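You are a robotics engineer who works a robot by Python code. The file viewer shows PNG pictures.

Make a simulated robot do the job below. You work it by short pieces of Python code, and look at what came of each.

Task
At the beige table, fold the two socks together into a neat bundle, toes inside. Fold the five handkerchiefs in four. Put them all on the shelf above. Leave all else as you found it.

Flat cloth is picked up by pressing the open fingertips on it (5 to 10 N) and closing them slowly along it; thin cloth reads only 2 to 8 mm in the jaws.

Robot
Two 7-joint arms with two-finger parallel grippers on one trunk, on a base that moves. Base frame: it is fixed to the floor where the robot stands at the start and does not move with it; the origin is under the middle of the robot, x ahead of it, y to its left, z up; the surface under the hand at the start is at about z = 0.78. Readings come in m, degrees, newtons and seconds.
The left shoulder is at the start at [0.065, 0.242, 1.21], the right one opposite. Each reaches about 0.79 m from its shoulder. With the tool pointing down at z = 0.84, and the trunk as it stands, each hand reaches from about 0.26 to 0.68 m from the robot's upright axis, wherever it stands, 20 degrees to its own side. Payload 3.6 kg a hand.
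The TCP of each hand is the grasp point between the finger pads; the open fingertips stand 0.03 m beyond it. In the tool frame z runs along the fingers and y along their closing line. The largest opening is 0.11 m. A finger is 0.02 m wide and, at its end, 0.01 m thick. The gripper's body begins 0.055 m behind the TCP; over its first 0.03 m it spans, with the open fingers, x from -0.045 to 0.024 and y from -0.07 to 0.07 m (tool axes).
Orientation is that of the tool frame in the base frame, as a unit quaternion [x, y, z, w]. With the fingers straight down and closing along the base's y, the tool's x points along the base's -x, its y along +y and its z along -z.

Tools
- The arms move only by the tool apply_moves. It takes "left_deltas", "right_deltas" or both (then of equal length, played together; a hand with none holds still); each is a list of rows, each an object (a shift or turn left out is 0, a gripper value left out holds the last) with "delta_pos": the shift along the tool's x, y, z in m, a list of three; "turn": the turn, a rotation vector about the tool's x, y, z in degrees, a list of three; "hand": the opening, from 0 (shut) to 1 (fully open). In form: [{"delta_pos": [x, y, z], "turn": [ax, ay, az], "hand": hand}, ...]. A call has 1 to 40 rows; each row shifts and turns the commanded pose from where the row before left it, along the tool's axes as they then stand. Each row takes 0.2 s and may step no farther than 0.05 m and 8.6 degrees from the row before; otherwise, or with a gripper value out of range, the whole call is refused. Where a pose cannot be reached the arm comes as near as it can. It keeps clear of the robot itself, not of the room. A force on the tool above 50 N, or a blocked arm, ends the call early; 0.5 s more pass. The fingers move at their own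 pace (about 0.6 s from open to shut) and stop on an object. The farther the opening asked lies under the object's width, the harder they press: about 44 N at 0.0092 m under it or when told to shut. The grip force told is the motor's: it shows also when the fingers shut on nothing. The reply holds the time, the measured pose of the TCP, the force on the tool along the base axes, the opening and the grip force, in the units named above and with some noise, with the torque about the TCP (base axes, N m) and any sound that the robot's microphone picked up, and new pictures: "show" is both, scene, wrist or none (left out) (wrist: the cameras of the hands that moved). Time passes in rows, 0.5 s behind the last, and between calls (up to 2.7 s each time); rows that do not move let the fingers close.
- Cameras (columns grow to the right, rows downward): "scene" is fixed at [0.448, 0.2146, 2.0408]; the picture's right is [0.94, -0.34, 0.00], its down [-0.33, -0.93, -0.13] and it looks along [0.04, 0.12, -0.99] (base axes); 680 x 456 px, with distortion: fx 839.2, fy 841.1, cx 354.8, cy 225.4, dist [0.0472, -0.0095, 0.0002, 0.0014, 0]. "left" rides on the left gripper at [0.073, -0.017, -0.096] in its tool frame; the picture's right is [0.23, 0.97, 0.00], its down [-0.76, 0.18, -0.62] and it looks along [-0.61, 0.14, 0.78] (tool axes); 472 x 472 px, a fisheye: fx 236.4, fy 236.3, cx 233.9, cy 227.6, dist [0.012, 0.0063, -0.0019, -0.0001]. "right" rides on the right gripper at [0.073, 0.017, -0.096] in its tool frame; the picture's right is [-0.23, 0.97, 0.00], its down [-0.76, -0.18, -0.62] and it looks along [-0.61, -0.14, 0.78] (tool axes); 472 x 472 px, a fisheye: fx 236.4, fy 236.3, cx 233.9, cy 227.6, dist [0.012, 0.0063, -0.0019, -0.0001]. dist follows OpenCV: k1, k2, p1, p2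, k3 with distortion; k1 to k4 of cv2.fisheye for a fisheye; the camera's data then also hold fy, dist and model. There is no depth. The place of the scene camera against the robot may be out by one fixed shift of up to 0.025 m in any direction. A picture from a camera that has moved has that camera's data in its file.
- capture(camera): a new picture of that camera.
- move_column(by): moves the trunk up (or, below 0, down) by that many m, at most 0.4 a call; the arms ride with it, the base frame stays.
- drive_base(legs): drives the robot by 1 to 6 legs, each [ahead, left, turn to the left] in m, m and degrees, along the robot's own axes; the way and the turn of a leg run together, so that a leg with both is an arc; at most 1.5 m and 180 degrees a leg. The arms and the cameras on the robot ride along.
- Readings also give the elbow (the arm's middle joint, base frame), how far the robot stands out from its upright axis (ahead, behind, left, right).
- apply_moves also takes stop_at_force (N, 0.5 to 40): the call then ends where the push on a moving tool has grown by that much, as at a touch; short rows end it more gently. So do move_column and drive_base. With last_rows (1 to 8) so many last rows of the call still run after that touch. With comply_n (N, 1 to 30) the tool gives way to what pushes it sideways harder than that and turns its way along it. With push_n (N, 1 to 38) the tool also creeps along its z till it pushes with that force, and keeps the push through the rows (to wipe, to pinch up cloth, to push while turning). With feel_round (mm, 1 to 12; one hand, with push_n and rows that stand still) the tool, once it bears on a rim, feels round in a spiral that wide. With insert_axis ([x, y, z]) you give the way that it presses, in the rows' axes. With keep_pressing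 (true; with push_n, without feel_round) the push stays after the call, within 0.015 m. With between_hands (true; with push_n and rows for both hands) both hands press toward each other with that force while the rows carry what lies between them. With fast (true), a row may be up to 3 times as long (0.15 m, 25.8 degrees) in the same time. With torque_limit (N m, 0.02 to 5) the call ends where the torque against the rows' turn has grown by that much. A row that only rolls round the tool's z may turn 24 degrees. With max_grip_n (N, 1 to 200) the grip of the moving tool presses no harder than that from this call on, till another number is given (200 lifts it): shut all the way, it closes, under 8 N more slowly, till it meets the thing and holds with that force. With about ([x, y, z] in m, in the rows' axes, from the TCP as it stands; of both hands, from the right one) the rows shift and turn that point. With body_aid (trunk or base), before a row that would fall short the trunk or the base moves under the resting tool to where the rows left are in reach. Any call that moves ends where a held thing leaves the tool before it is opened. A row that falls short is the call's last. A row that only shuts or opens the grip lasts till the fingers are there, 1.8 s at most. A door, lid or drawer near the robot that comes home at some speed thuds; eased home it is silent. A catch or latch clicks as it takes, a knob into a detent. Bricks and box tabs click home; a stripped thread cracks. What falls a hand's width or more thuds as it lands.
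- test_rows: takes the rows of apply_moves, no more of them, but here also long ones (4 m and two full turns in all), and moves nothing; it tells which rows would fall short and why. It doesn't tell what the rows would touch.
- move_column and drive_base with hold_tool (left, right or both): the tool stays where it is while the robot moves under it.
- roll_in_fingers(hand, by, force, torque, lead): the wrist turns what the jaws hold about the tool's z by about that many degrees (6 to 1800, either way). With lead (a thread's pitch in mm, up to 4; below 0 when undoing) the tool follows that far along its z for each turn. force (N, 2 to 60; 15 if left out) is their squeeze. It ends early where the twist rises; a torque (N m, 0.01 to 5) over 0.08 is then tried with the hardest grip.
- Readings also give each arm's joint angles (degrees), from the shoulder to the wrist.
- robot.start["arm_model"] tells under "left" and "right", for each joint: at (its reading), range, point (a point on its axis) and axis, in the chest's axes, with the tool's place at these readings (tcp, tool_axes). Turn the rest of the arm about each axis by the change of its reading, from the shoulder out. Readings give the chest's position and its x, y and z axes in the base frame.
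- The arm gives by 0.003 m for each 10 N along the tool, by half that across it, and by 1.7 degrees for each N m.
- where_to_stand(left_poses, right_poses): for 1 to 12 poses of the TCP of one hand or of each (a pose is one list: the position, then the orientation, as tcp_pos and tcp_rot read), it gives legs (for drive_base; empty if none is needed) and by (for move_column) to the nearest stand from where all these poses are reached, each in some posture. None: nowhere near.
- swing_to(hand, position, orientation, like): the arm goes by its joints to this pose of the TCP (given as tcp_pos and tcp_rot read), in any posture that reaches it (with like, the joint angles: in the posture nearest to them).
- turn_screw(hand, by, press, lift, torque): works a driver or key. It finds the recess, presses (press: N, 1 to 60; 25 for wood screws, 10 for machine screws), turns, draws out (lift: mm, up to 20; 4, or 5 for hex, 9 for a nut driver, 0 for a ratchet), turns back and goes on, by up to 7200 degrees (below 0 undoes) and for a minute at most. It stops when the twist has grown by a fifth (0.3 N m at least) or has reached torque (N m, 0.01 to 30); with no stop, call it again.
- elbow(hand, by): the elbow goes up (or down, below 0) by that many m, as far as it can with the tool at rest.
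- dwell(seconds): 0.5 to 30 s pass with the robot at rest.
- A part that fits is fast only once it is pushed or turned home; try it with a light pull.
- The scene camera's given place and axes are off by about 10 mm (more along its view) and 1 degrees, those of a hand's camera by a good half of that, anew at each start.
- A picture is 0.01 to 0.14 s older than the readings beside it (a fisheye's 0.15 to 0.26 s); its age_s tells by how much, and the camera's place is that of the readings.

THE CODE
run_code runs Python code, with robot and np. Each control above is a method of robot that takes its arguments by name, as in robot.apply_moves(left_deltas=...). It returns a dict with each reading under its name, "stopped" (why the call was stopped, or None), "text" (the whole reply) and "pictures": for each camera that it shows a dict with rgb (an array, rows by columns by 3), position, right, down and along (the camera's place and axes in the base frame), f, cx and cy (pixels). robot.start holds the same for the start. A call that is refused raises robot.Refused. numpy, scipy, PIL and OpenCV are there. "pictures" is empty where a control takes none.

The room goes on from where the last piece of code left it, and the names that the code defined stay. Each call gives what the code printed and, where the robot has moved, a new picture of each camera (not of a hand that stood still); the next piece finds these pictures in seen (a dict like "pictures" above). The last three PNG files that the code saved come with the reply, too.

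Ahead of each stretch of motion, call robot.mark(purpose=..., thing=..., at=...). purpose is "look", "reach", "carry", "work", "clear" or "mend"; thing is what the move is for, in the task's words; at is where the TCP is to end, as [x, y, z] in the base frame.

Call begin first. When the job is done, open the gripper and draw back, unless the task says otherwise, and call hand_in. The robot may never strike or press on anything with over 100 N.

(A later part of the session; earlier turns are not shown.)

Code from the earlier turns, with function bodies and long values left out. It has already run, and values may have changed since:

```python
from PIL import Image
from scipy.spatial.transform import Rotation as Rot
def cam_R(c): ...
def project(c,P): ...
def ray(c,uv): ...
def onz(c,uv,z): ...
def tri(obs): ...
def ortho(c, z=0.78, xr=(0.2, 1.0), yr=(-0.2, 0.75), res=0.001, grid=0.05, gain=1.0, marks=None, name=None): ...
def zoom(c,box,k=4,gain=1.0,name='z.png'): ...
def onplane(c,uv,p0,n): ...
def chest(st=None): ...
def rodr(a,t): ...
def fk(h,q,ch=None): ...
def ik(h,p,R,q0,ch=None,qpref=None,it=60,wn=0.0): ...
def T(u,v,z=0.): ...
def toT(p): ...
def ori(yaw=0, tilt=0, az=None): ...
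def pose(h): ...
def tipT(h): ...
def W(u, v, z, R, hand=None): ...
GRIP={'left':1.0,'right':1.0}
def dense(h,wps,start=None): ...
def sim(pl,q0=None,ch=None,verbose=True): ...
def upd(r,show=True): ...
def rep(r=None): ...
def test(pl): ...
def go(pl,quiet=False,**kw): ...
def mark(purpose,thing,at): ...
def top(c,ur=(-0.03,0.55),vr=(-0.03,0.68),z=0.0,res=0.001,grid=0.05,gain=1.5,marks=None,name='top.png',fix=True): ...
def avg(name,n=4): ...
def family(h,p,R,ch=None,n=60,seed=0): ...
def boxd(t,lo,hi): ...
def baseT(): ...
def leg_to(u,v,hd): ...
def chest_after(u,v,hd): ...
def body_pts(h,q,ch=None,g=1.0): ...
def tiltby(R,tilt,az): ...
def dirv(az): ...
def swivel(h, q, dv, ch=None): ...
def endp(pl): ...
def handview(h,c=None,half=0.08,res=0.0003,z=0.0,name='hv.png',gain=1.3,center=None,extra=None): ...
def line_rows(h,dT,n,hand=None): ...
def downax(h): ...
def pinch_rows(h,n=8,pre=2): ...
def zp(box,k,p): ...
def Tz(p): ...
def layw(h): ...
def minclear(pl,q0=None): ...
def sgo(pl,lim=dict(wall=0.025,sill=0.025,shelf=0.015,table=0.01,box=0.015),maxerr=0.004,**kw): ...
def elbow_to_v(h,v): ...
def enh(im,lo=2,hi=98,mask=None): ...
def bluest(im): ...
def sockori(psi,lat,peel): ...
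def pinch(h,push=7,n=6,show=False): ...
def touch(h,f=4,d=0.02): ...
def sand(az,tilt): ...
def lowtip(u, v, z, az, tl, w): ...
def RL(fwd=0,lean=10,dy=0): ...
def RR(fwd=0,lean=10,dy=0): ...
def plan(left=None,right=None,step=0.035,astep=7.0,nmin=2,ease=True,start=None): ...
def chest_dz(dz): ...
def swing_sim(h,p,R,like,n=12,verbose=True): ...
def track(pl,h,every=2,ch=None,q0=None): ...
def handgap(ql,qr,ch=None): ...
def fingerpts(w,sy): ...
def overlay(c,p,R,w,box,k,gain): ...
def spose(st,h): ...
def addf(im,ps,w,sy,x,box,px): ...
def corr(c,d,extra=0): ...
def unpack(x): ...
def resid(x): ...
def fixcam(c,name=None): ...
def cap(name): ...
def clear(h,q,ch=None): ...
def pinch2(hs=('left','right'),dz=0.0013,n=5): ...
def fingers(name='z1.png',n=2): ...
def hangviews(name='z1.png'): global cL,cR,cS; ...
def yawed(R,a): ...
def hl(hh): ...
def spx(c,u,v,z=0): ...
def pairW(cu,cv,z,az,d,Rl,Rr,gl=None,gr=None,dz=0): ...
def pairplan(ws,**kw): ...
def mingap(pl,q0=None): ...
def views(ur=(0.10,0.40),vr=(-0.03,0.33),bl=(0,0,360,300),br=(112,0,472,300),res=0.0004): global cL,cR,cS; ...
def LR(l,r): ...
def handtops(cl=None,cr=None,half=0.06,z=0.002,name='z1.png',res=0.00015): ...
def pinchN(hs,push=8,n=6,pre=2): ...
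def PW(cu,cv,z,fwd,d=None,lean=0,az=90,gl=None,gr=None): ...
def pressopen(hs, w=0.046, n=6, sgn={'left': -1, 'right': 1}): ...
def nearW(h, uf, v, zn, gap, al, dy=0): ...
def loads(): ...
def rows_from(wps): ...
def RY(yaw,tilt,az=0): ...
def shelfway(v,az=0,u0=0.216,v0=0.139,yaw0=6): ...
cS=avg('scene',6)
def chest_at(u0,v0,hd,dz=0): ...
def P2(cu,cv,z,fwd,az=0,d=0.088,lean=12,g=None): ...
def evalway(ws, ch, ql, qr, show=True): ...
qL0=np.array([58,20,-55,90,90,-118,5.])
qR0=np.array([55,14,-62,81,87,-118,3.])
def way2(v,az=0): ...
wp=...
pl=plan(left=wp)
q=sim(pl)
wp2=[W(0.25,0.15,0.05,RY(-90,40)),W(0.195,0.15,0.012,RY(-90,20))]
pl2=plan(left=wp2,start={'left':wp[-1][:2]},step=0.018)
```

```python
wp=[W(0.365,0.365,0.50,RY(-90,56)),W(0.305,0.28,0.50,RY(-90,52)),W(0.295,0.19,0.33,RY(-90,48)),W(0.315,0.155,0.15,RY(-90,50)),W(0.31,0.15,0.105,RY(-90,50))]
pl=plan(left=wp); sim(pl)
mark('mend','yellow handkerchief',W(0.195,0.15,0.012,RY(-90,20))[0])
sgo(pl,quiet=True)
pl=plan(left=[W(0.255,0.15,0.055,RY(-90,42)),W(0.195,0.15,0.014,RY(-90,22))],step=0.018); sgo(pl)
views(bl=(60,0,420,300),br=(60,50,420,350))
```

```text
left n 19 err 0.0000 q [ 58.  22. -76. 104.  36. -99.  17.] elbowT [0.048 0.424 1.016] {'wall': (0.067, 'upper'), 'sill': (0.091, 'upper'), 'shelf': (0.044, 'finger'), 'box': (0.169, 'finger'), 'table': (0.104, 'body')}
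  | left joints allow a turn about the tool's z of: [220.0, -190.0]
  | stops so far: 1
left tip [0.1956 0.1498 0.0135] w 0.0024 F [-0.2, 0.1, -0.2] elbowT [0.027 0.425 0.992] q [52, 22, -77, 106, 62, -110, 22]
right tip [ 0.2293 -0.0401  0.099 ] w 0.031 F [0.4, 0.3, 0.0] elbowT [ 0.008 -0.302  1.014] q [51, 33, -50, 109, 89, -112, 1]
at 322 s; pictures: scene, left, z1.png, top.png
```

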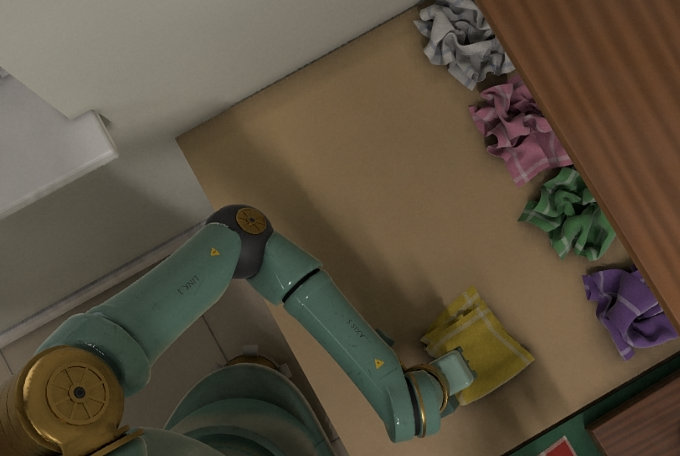

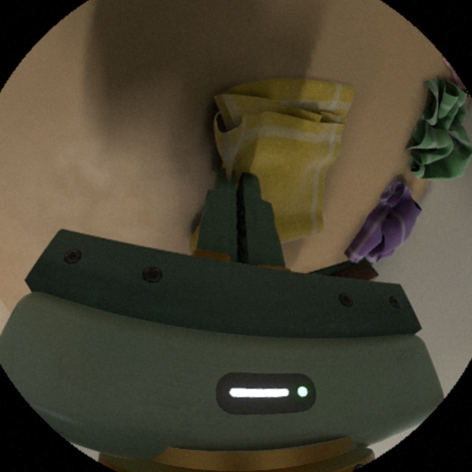

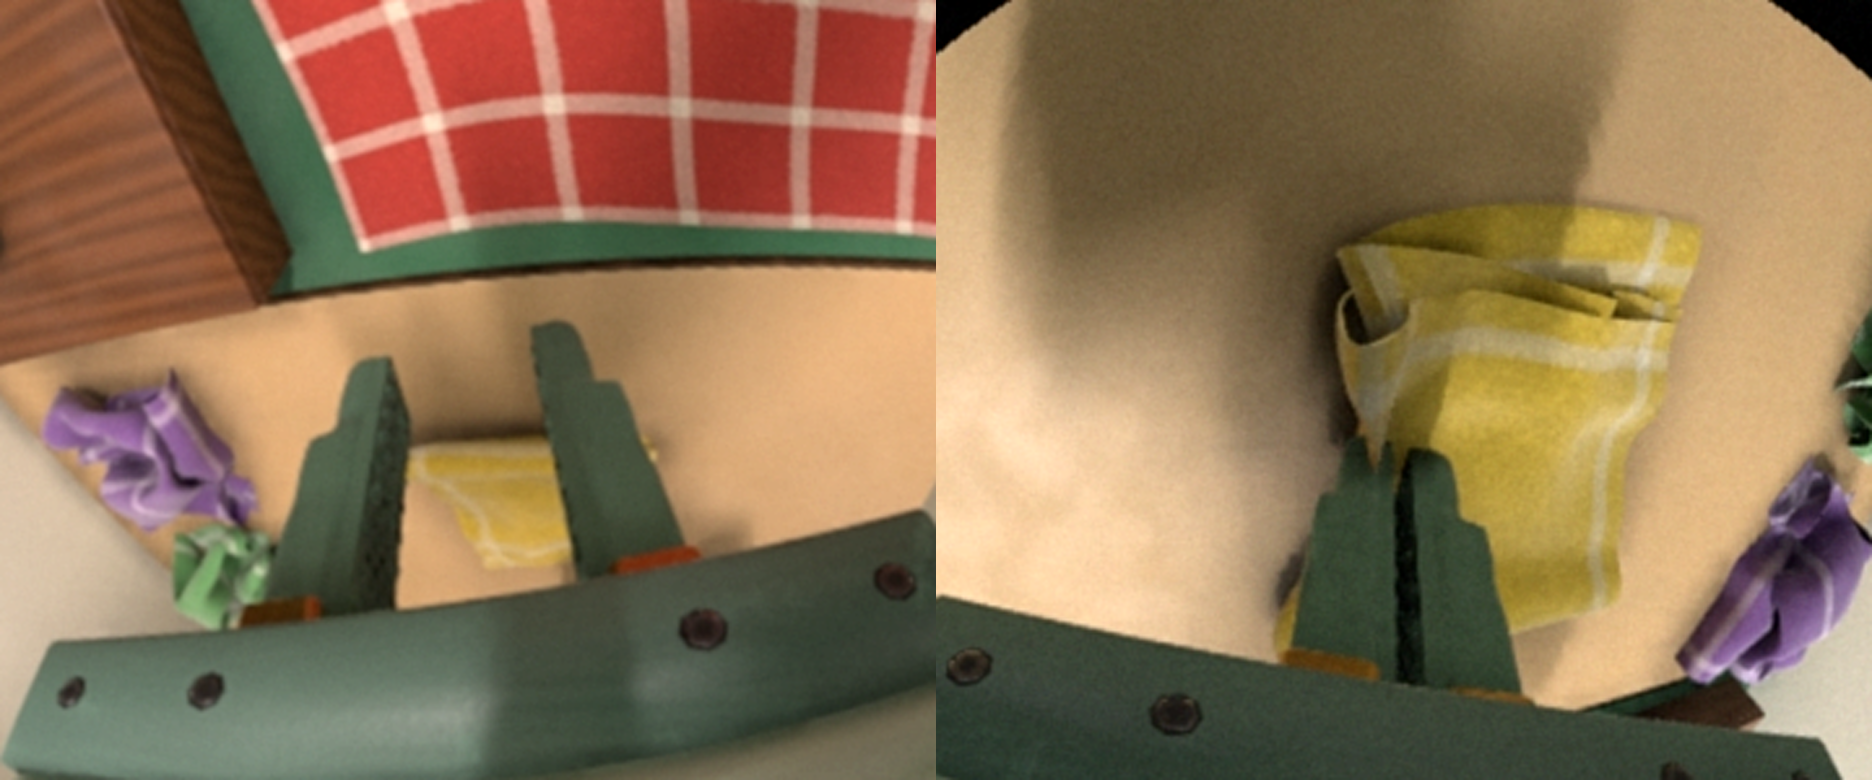

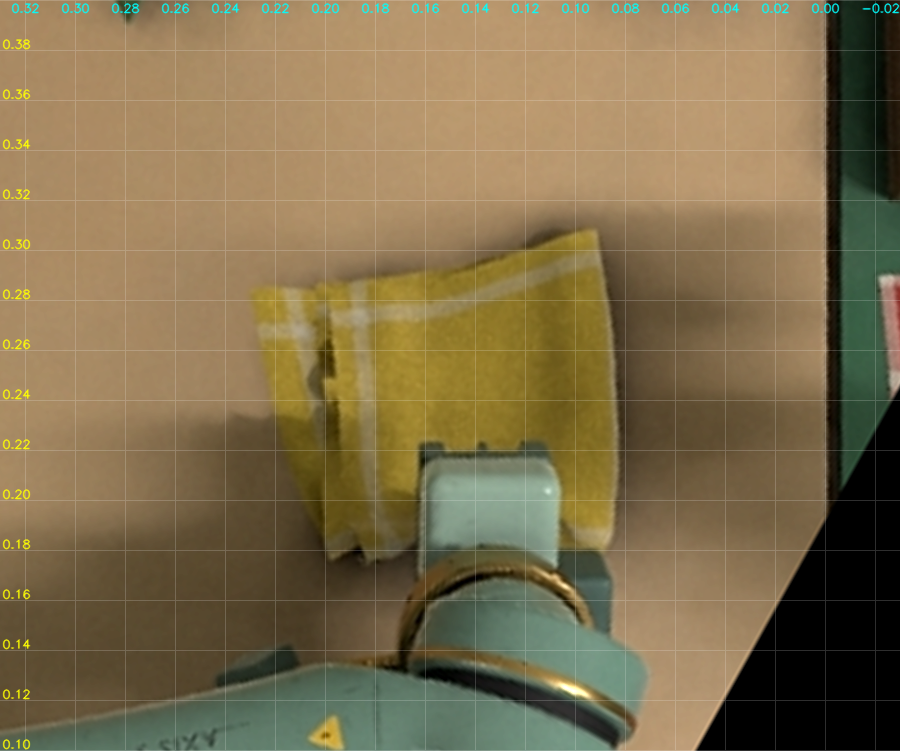

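```python
Ll=RL(0,12,0); Lr=RR(0,12,0)
mark('mend','yellow handkerchief',W(0.188,0.18,0.003,Ll)[0])
pl=plan(left=[W(0.193,0.151,0.020,RY(-90,20),0.25),W(0.187,0.165,0.045,RL(10,6,0),0.33),W(0.188,0.180,0.030,Ll,0.36)],
        right=[W(0.22,-0.02,0.09,RR(10,12,0),0.3),W(0.195,0.05,0.06,RR(4,12,0),0.34),W(0.188,0.097,0.030,Lr,0.36)],step=0.025,astep=5)
sim(pl); print(mingap(pl)); sgo(pl)
cR=avg('right',3); cL=avg('left',3)
Image.fromarray(np.hstack([zoom(cL,(150,60,370,240),4.2,1.9,None),zoom(cR,(110,60,330,240),4.2,1.6,None)])).save('z2.png')
handtops(cl=(0.20,0.18),cr=(0.20,0.10),z=0.008)
```

```text
left n 8 err 0.0001 q [  54.   29.  -65.  100.   92. -103.    3.] elbowT [0.025 0.465 1.013] {'wall': (0.115, 'upper'), 'sill': (0.06, 'upper'), 'shelf': (0.186, 'fore'), 'box': (0.171, 'body'), 'table': (0.065, 'body')}
right n 8 err 0.0002 q [  51.   12.  -60.   91.   86. -112.    8.] elbowT [ 0.031 -0.189  0.984] {'wall': (0.528, 'body'), 'sill': (0.488, 'body'), 'shelf': (0.169, 'fore'), 'box': (0.08, 'finger'), 'table': (0.108, 'body')}
(0.03, 'body', 'body')
  | left joints allow a turn about the tool's z of: [170.0, -170.0]
  | right joints allow a turn about the tool's z of: [160.0, -180.0]
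  | stops so far: 1
left tip [0.1886 0.18   0.0302] w 0.0393 F [-0.5, 0.0, -0.4] elbowT [0.026 0.465 1.013] q [54, 30, -65, 100, 91, -103, 3]
right tip [0.1876 0.0977 0.0298] w 0.038 F [-0.2, 0.2, 0.3] elbowT [ 0.031 -0.189  0.984] q [51, 12, -61, 91, 86, -112, 8]
at 324 s; pictures: scene, right, left, z2.png, z1.png
```

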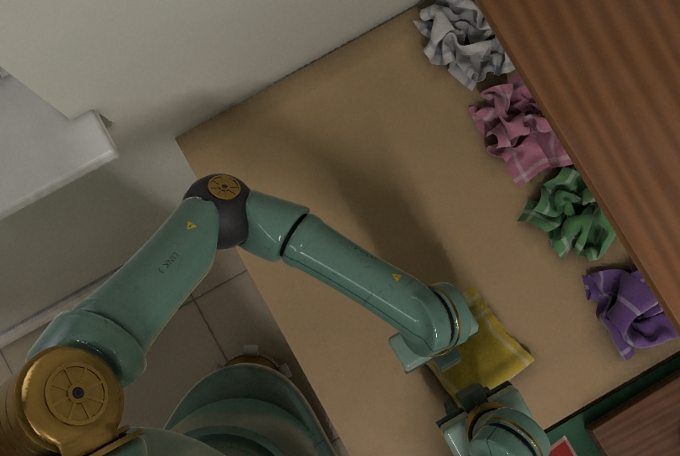

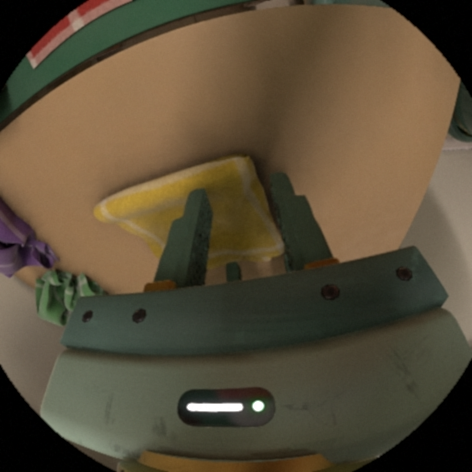

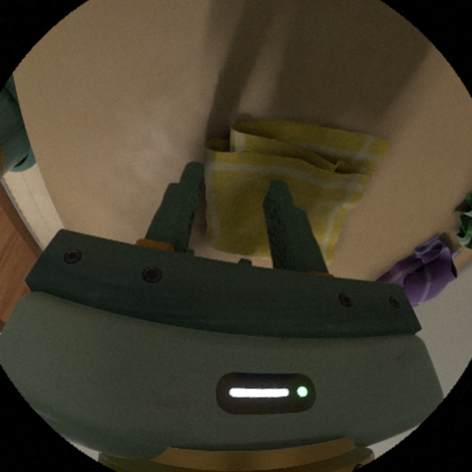

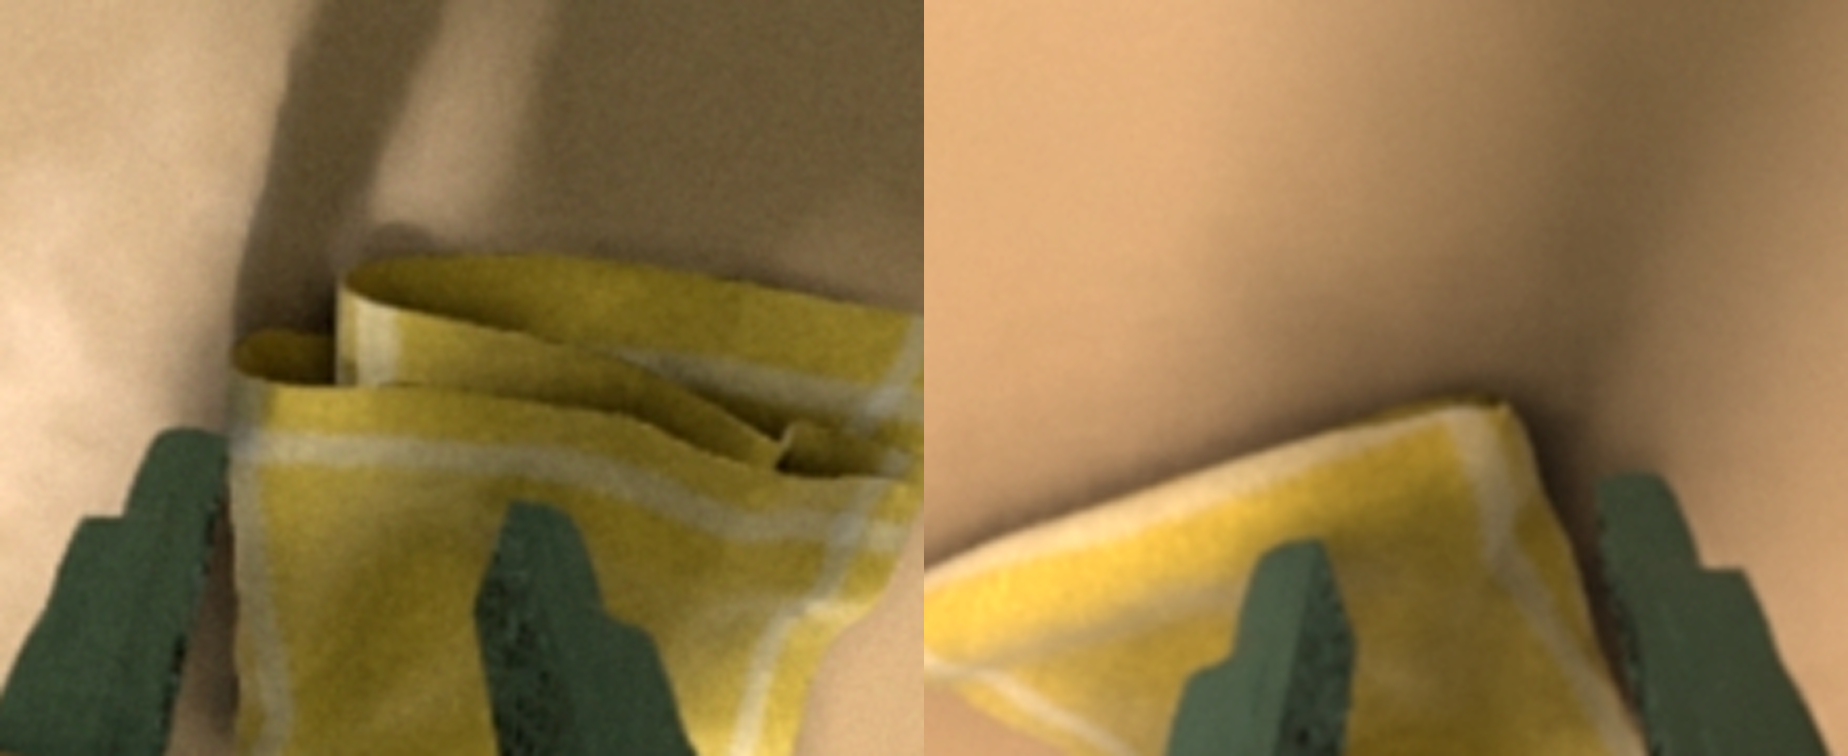

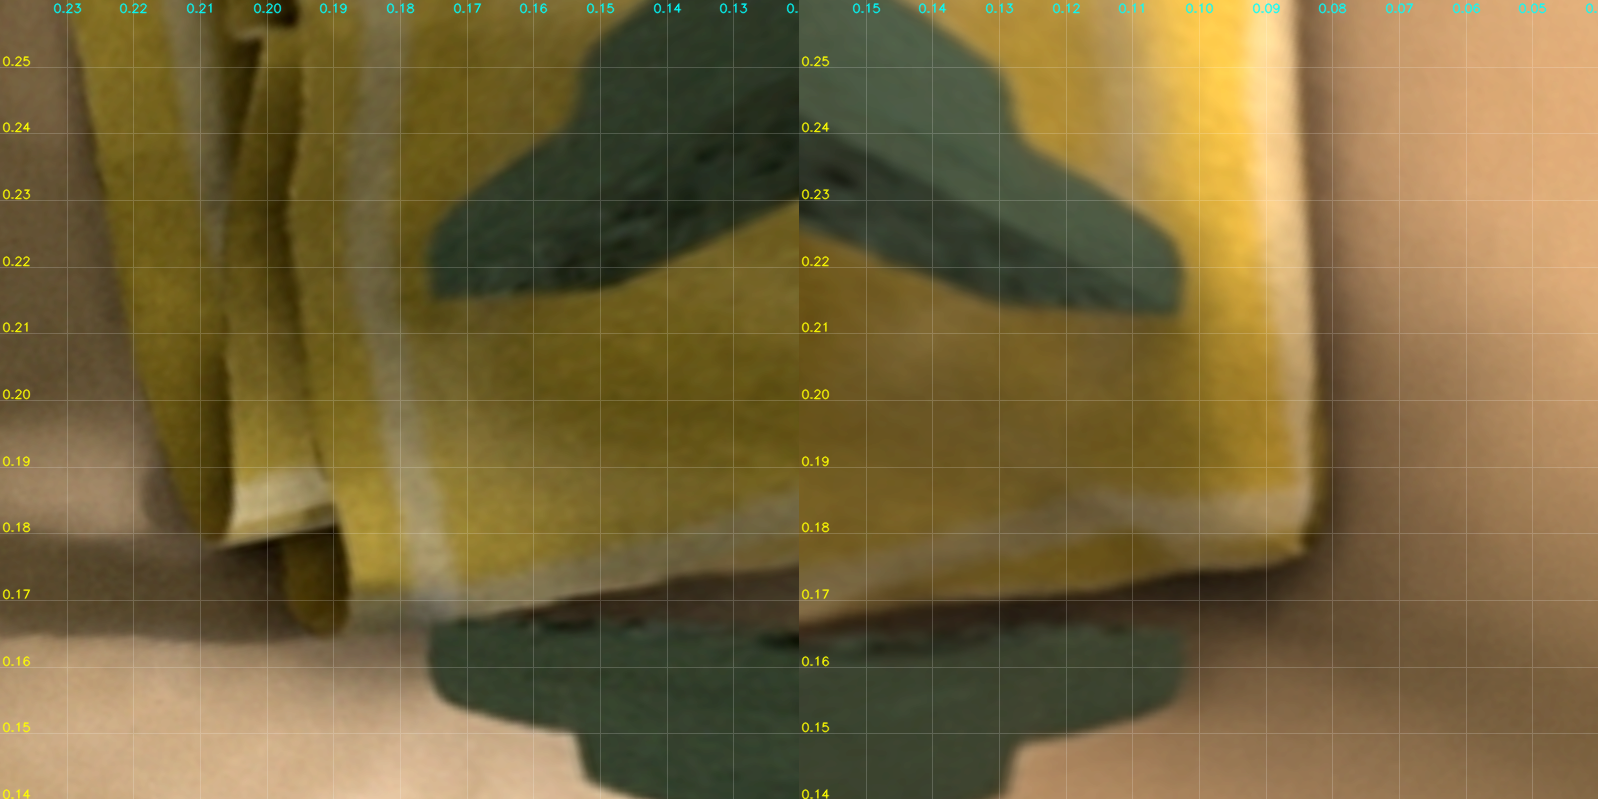

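```python
def farW(h,uf,v,zf,gap,al,lean=12,dy=0):
    # pose by the far finger: its face's tip edge at (uf,v,zf)
    R=(RL if h=='left' else RR)(al,lean,dy); a=np.radians(al); e=dirv(dy)
    c=np.array([uf,v])-e*gap/2*np.cos(a)
    return W(*c,zf-gap/2*np.sin(a),R,max(gap-0.0028,0)/0.11)
pl=plan(left=[farW('left',0.198,0.180,0.020,0.040,0),farW('left',0.198,0.180,0.0048,0.038,1.5)],right=[farW('right',0.199,0.098,0.020,0.034,0),farW('right',0.199,0.098,0.0040,0.031,2)],step=0.008)
sgo(pl); loads()
def sides(name='z2.png'):
    global cL,cR
    cR=avg('right',3); cL=avg('left',3)
    Image.fromarray(np.hstack([zoom(cL,(180,110,320,220),6.5,2.0,None),zoom(cR,(160,110,300,220),6.5,1.7,None)])).save(name)
sides()
```

```text
| left joints allow a turn about the tool's z of: [170.0, -170.0]
  | right joints allow a turn about the tool's z of: [180.0, -180.0]
  | stops so far: 1
left tip [0.1793 0.1802 0.0058] w 0.0364 F [0.0, 0.5, 3.0] elbowT [0.014 0.466 1.001] q [51, 30, -66, 100, 86, -100, 1]
right tip [0.1838 0.0979 0.0038] w 0.0282 F [-0.1, -0.3, 0.7] elbowT [ 0.019 -0.19   0.972] q [48, 12, -62, 91, 79, -107, 5]
left F [0.09 0.49 3.  ] M [-0.042 -0.125  0.02 ] cop_u 0.0407
right F [-0.15 -0.28  0.7 ] M [ 0.034 -0.036 -0.02 ] cop_u 0.0584
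at 326 s; pictures: scene, right, left, z2.png
```

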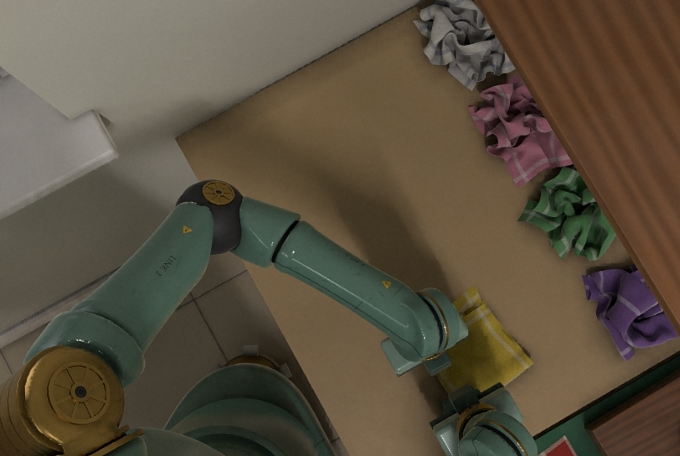

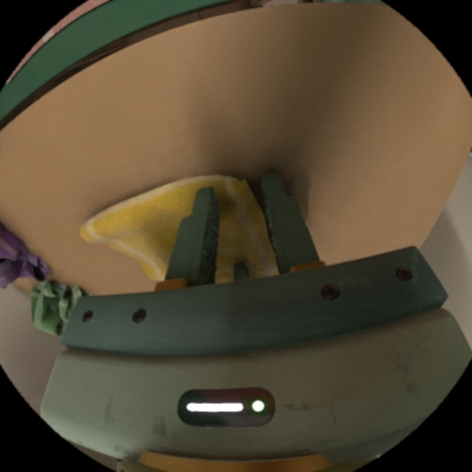

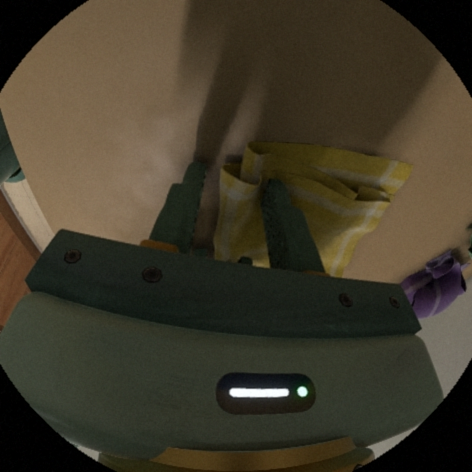

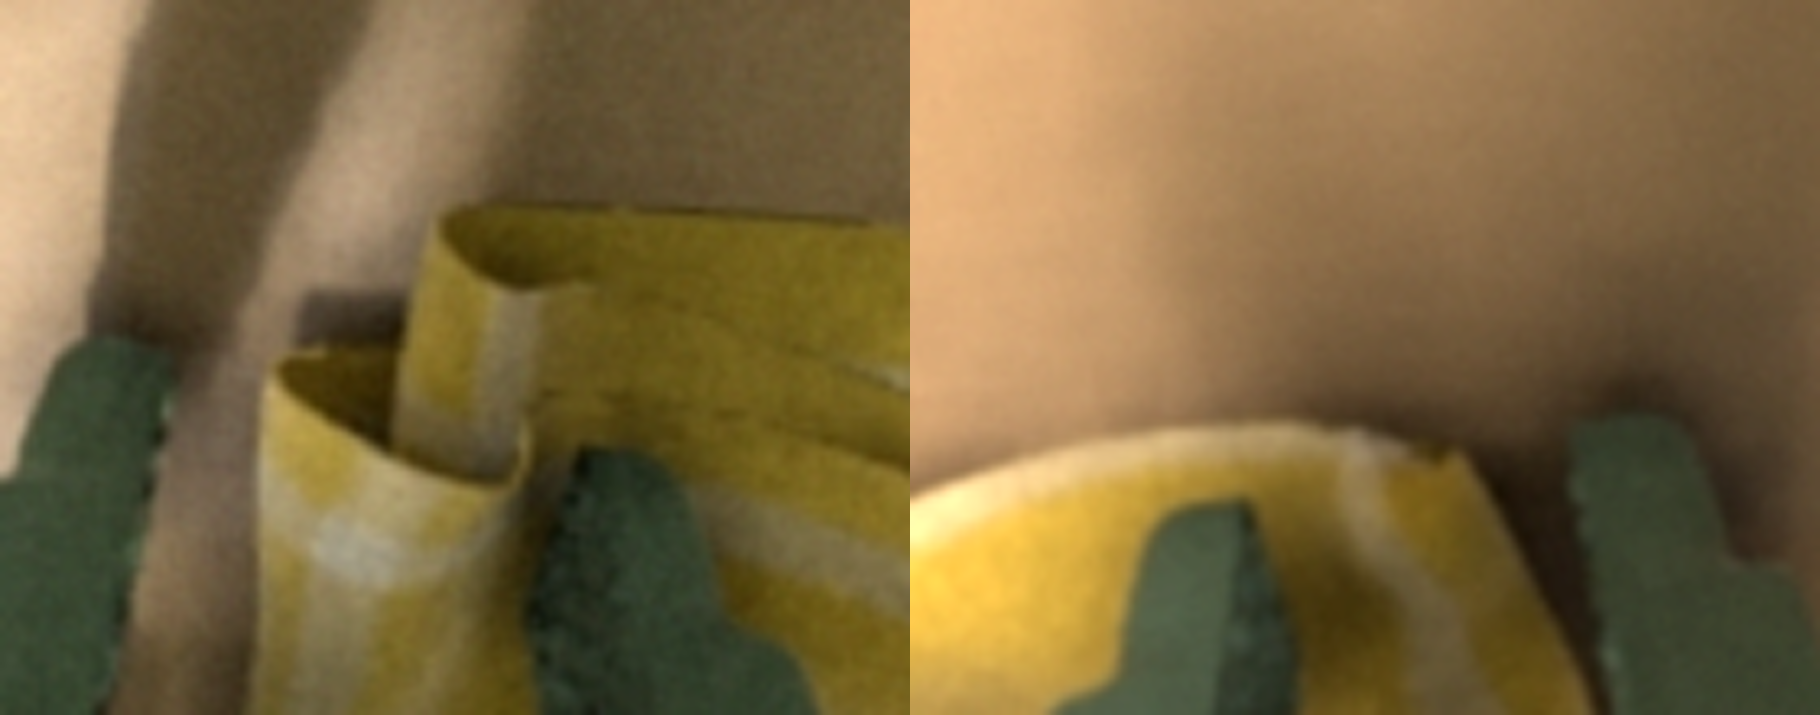

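```python
wl=[farW('left',0.198,0.180,0.0048+0.008*max(0,np.sin(np.radians(-a))),g,a) for g,a in [(0.038,1.5),(0.030,0.5),(0.023,-3),(0.016,-7),(0.009,-10),(0.0028,-11)]]
wr=[farW('right',0.199,0.098,z+0.008*max(0,np.sin(np.radians(-a))),g,a) for g,a,z in [(0.031,2,0.004),(0.025,1,0.0034),(0.0195,-3,0.0034),(0.014,-7,0.0034),(0.0085,-10,0.0034),(0.0028,-11,0.0034)]]
r=upd(robot.apply_moves(left_deltas=rows_from(wl)+[{'hand':0.0}],right_deltas=rows_from(wr)+[{'hand':0.0}])); GRIP['left']=GRIP['right']=0.0
sides()
```

```text
| left joints allow a turn about the tool's z of: [170.0, -180.0]
  | right joints allow a turn about the tool's z of: [170.0, -170.0]
  | stops so far: 1
left tip [0.196  0.1802 0.0076] w 0.0025 F [-0.6, -0.2, 3.2] elbowT [0.041 0.438 1.015] q [56, 24, -66, 84, 103, -106, -4]
right tip [0.198  0.0979 0.0058] w 0.0018 F [-0.3, 0.0, 1.0] elbowT [ 0.043 -0.163  0.993] q [53, 7, -59, 74, 94, -112, 0]
at 328 s; pictures: scene, right, left, z2.png
```

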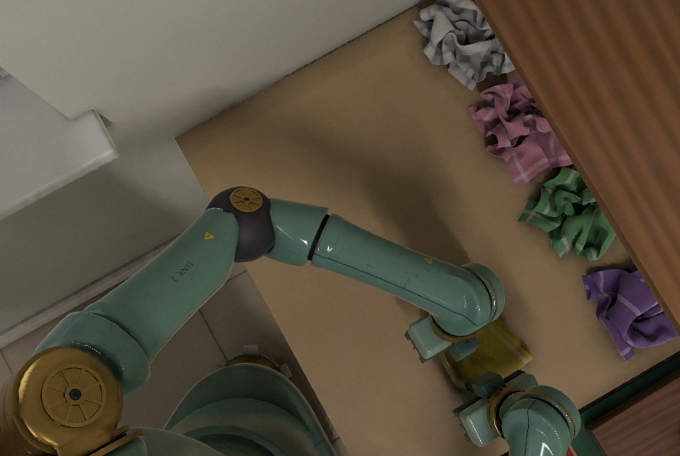

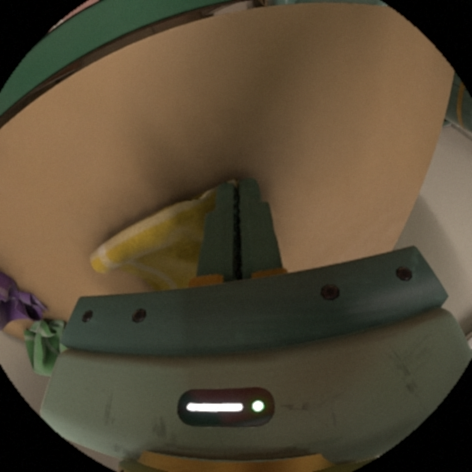

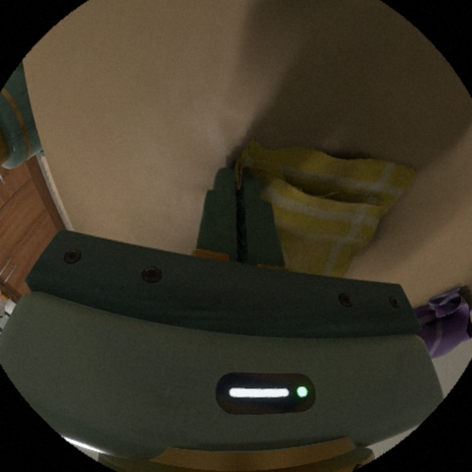

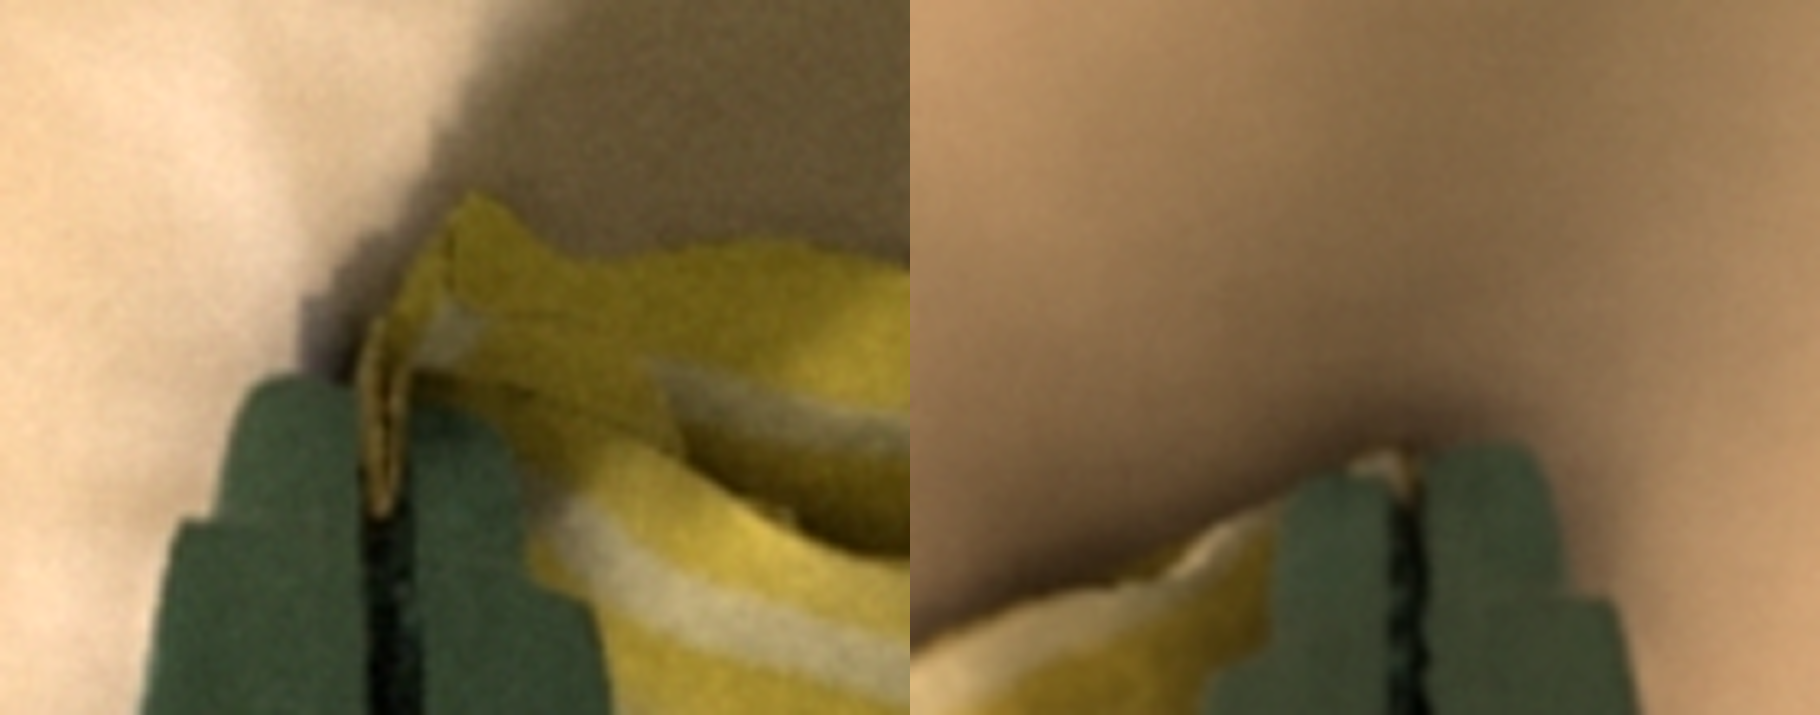

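```python
DD=0.0825
ws=[P2(0.20,0.138,0.05,-5,d=DD),P2(0.235,0.13,0.14,12,d=DD),P2(0.27,0.12,0.25,30,d=DD)]
pl=pairplan(ws,step=0.03); sim(pl); print(mingap(pl))
mark('carry','yellow handkerchief',P2(0.41,0.095,0.446,54,d=DD)[0][0])
sgo(pl)
for _ in range(4): cap('scene')
cR=avg('right',3); cL=avg('left',3); cS=avg('scene',3)
Image.fromarray(np.hstack([zoom(cL,(110,30,330,230),4,2.0,None),zoom(cR,(150,30,370,230),4,1.7,None)])).save('z2.png')
```

```text
left n 11 err 0.0001 q [  76.   29.  -61.  114.   91. -114.   17.] elbowT [0.081 0.463 1.108] {'wall': (0.113, 'upper'), 'sill': (0.076, 'upper'), 'shelf': (0.083, 'body'), 'box': (0.183, 'body'), 'table': (0.071, 'body')}
right n 11 err 0.0001 q [  71.   16.  -57.  109.   88. -125.   21.] elbowT [ 0.09  -0.212  1.079] {'wall': (0.528, 'body'), 'sill': (0.493, 'body'), 'shelf': (0.083, 'body'), 'box': (0.085, 'body'), 'table': (0.07, 'body')}
(0.029, 'body', 'body')
  | left joints allow a turn about the tool's z of: [190.0, -150.0]
  | right joints allow a turn about the tool's z of: [150.0, -190.0]
  | stops so far: 1
left tip [0.27   0.1615 0.2491] w 0.0025 F [-0.5, -0.6, -0.6] elbowT [0.082 0.463 1.108] q [76, 29, -62, 115, 90, -115, 18]
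right tip [0.2716 0.0793 0.2498] w 0.0018 F [-0.1, 0.2, -0.1] elbowT [ 0.092 -0.21   1.08 ] q [72, 16, -57, 108, 89, -125, 21]
at 331 s; pictures: scene, right, left, z2.png
```

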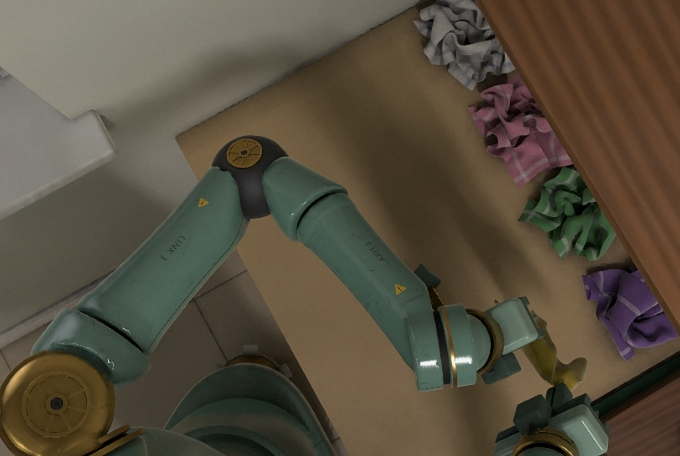

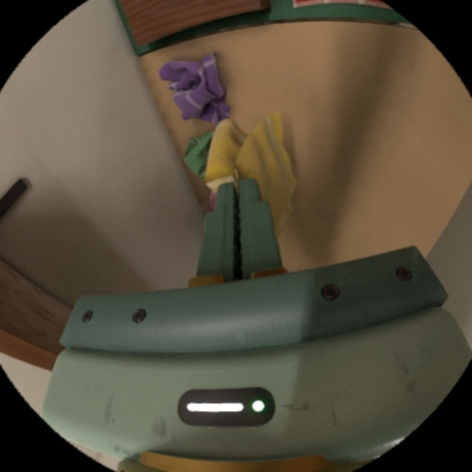

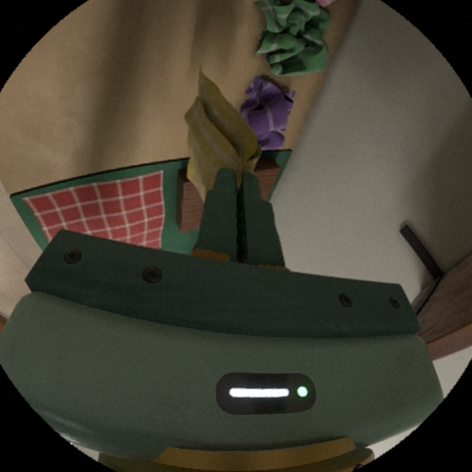

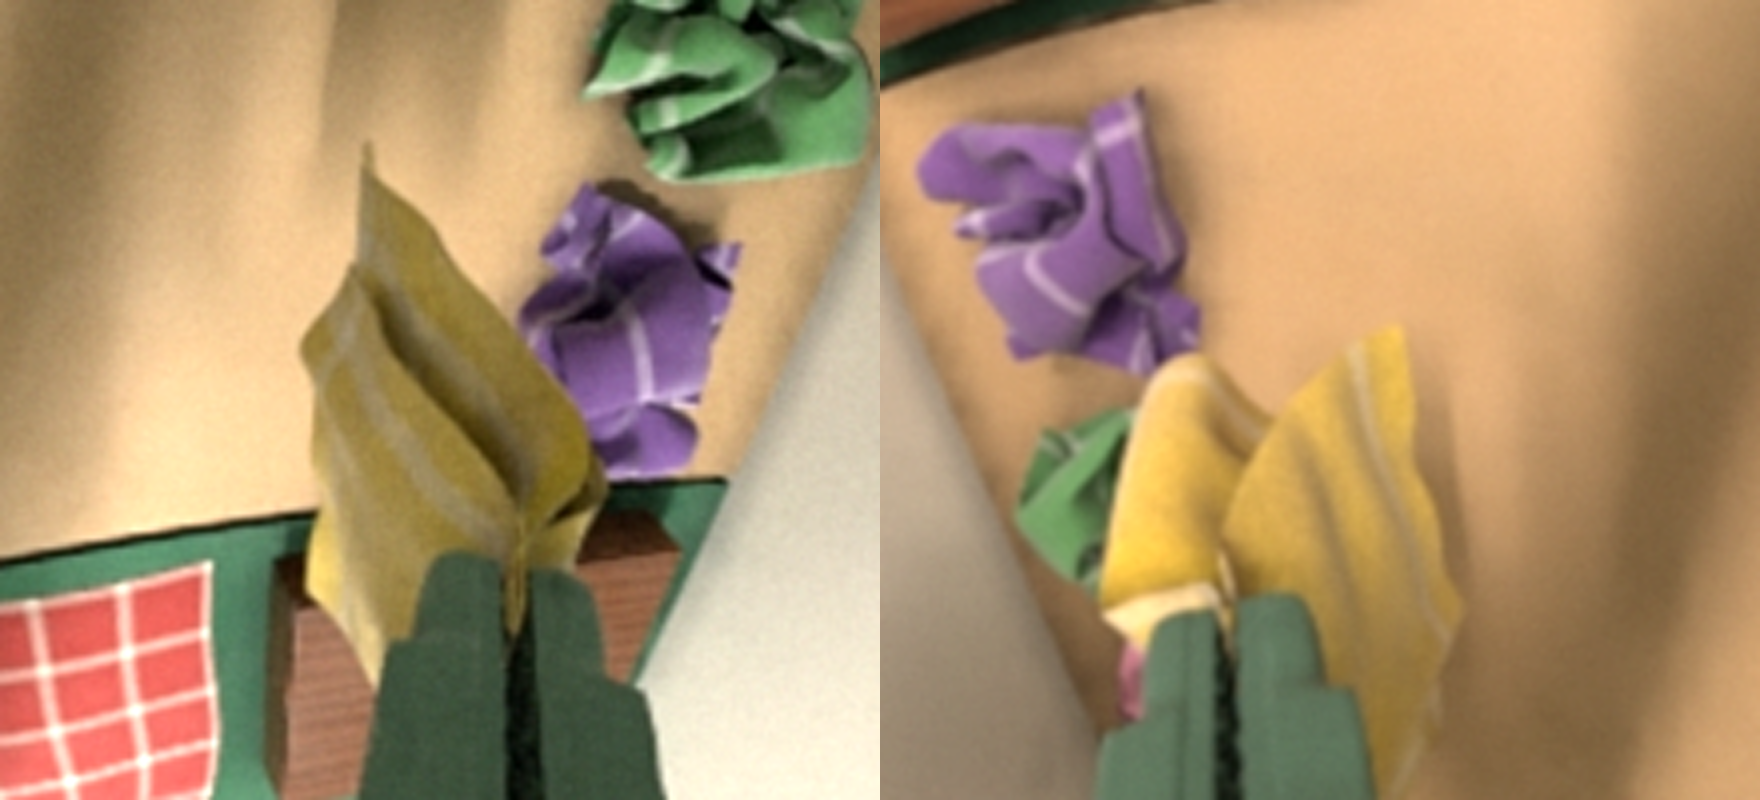

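```python
ws=[P2(0.29,0.105,0.42,48,d=DD),P2(0.315,0.092,0.565,60,d=DD),P2(0.46,0.082,0.58,68,d=DD),P2(0.545,0.082,0.556,70,d=DD)]
pl=pairplan(ws); q=sim(pl); print(mingap(pl)); test(pl)
ws2=[P2(0.532,0.082,0.525,68,d=DD),P2(0.47,0.082,0.482,60,d=DD),P2(0.408,0.082,0.450,52,d=DD)]
st={h:(pl[h]['p'][-1],pl[h]['R'][-1]) for h in pl}; pl2=pairplan(ws2,start=st,step=0.018); sim(pl2,q0=q)
sgo(pl)
for _ in range(4): cap('scene')
cR=avg('right',3); cL=avg('left',3); cS=avg('scene',3)
Image.fromarray(np.hstack([zoom(cL,(60,30,330,260),3.4,1.7,None),zoom(cR,(150,30,420,260),3.4,1.5,None)])).save('z2.png')
```

```text
left n 18 err 0.0002 q [110.  -5. -51.  30.  55. -60. -48.] elbowT [0.109 0.284 1.284] {'wall': (0.117, 'upper'), 'sill': (0.116, 'upper'), 'shelf': (0.07, 'finger'), 'box': (0.27, 'finger'), 'table': (0.256, 'upper')}
right n 18 err 0.0002 q [107.  -3. -43.  34.  51. -64. -50.] elbowT [ 0.112 -0.113  1.271] {'wall': (0.546, 'body'), 'sill': (0.519, 'body'), 'shelf': (0.07, 'finger'), 'box': (0.223, 'finger'), 'table': (0.227, 'upper')}
(0.028, 'body', 'body')
test: every row is in reach
left n 12 err 0.0002 q [  92.   11.  -50.   84.   74. -108.   -8.] elbowT [0.122 0.371 1.19 ] {'wall': (0.209, 'upper'), 'sill': (0.211, 'upper'), 'shelf': (0.028, 'body'), 'box': (0.404, 'finger'), 'table': (0.338, 'upper')}
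right n 12 err 0.0002 q [  87.    9.  -40.   85.   71. -114.  -12.] elbowT [ 0.119 -0.178  1.163] {'wall': (0.585, 'body'), 'sill': (0.644, 'body'), 'shelf': (0.028, 'body'), 'box': (0.316, 'upper'), 'table': (0.311, 'upper')}
  | left joints allow a turn about the tool's z of: [120.0, -230.0]
  | right joints allow a turn about the tool's z of: [240.0, -130.0]
  | stops so far: 1
left tip [0.5461 0.1221 0.5549] w 0.0025 F [-0.1, -0.9, -0.4] elbowT [0.106 0.28  1.288] q [111, -6, -52, 28, 56, -60, -49]
right tip [0.5442 0.0406 0.5562] w 0.0018 F [-0.1, 0.2, -0.4] elbowT [ 0.113 -0.116  1.27 ] q [107, -2, -44, 35, 52, -64, -49]
at 336 s; pictures: scene, right, left, z2.png
```

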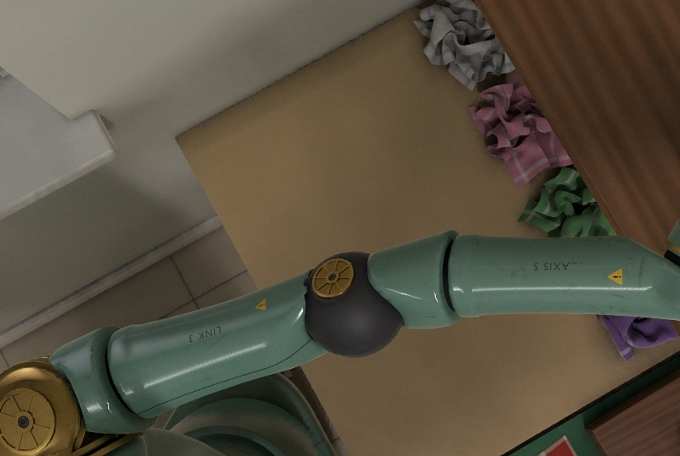

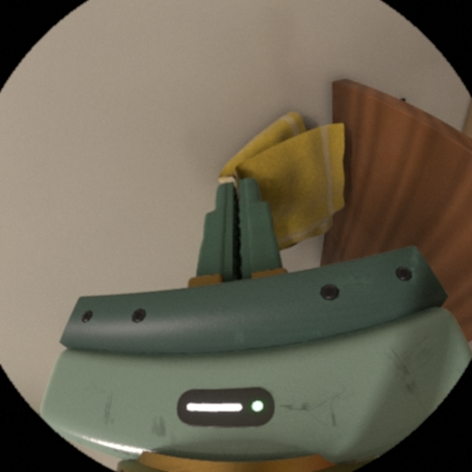

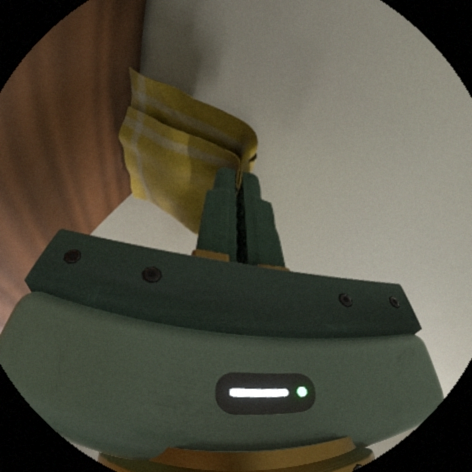

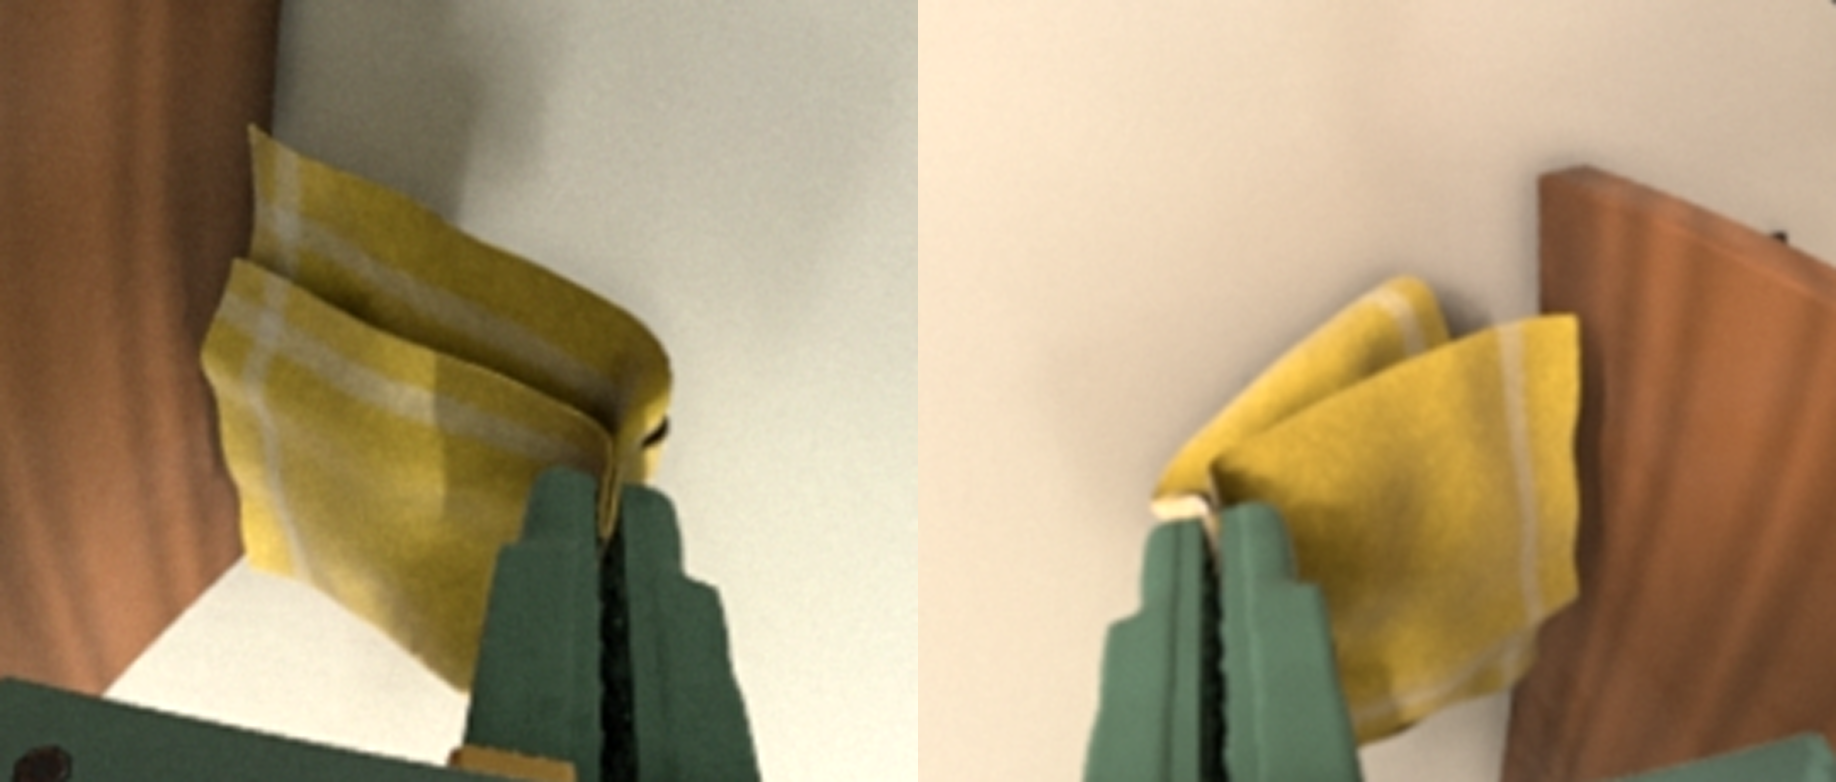

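```python
ws2=[P2(0.537,0.084,0.533,67,d=DD),P2(0.508,0.085,0.495,58,d=DD),P2(0.480,0.085,0.462,48,d=DD),P2(0.470,0.085,0.447,44,d=DD)]
pl=pairplan(ws2,step=0.015,astep=4); sim(pl); test(pl)
mark('carry','yellow handkerchief',ws2[-1][0][0])
sgo(pl,lim=dict(wall=0.025,sill=0.025,shelf=-0.01))
for _ in range(2): cap('scene')
cR=avg('right',3); cL=avg('left',3); cS=avg('scene',3)
Image.fromarray(np.hstack([zoom(cL,(100,30,370,260),3.4,1.7,None),zoom(cR,(100,30,370,260),3.4,1.5,None)])).save('z2.png')
a=top(cL,(0.42,0.62),(0.0,0.20),z=0.436,res=0.00025,grid=0.02,gain=1.7,name=None,fix=False); b=top(cR,(0.42,0.62),(0.0,0.20),z=0.436,res=0.00025,grid=0.02,gain=1.5,name=None,fix=False)
Image.fromarray(np.hstack([a,b])).save('z1.png')
```

```text
left n 11 err 0.0001 q [100.   2. -48.  52.  75. -98. -26.] elbowT [0.122 0.322 1.234] {'wall': (0.249, 'upper'), 'sill': (0.238, 'upper'), 'shelf': (0.024, 'body'), 'box': (0.404, 'finger'), 'table': (0.367, 'upper')}
right n 11 err 0.0001 q [  97.    1.  -40.   54.   70. -103.  -28.] elbowT [ 0.122 -0.135  1.219] {'wall': (0.582, 'body'), 'sill': (0.67, 'upper'), 'shelf': (0.024, 'body'), 'box': (0.364, 'upper'), 'table': (0.359, 'upper')}
test: every row is in reach
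  | left joints allow a turn about the tool's z of: [140.0, -220.0]
  | right joints allow a turn about the tool's z of: [220.0, -140.0]
  | stops so far: 1
left tip [0.4704 0.1261 0.4471] w 0.0025 F [-0.4, -0.1, 0.4] elbowT [0.122 0.322 1.231] q [100, 2, -48, 53, 74, -98, -26]
right tip [0.4702 0.0434 0.4475] w 0.0018 F [0.2, 0.0, -0.2] elbowT [ 0.122 -0.135  1.217] q [96, 1, -39, 54, 69, -103, -28]
at 339 s; pictures: scene, right, left, z2.png, z1.png
```

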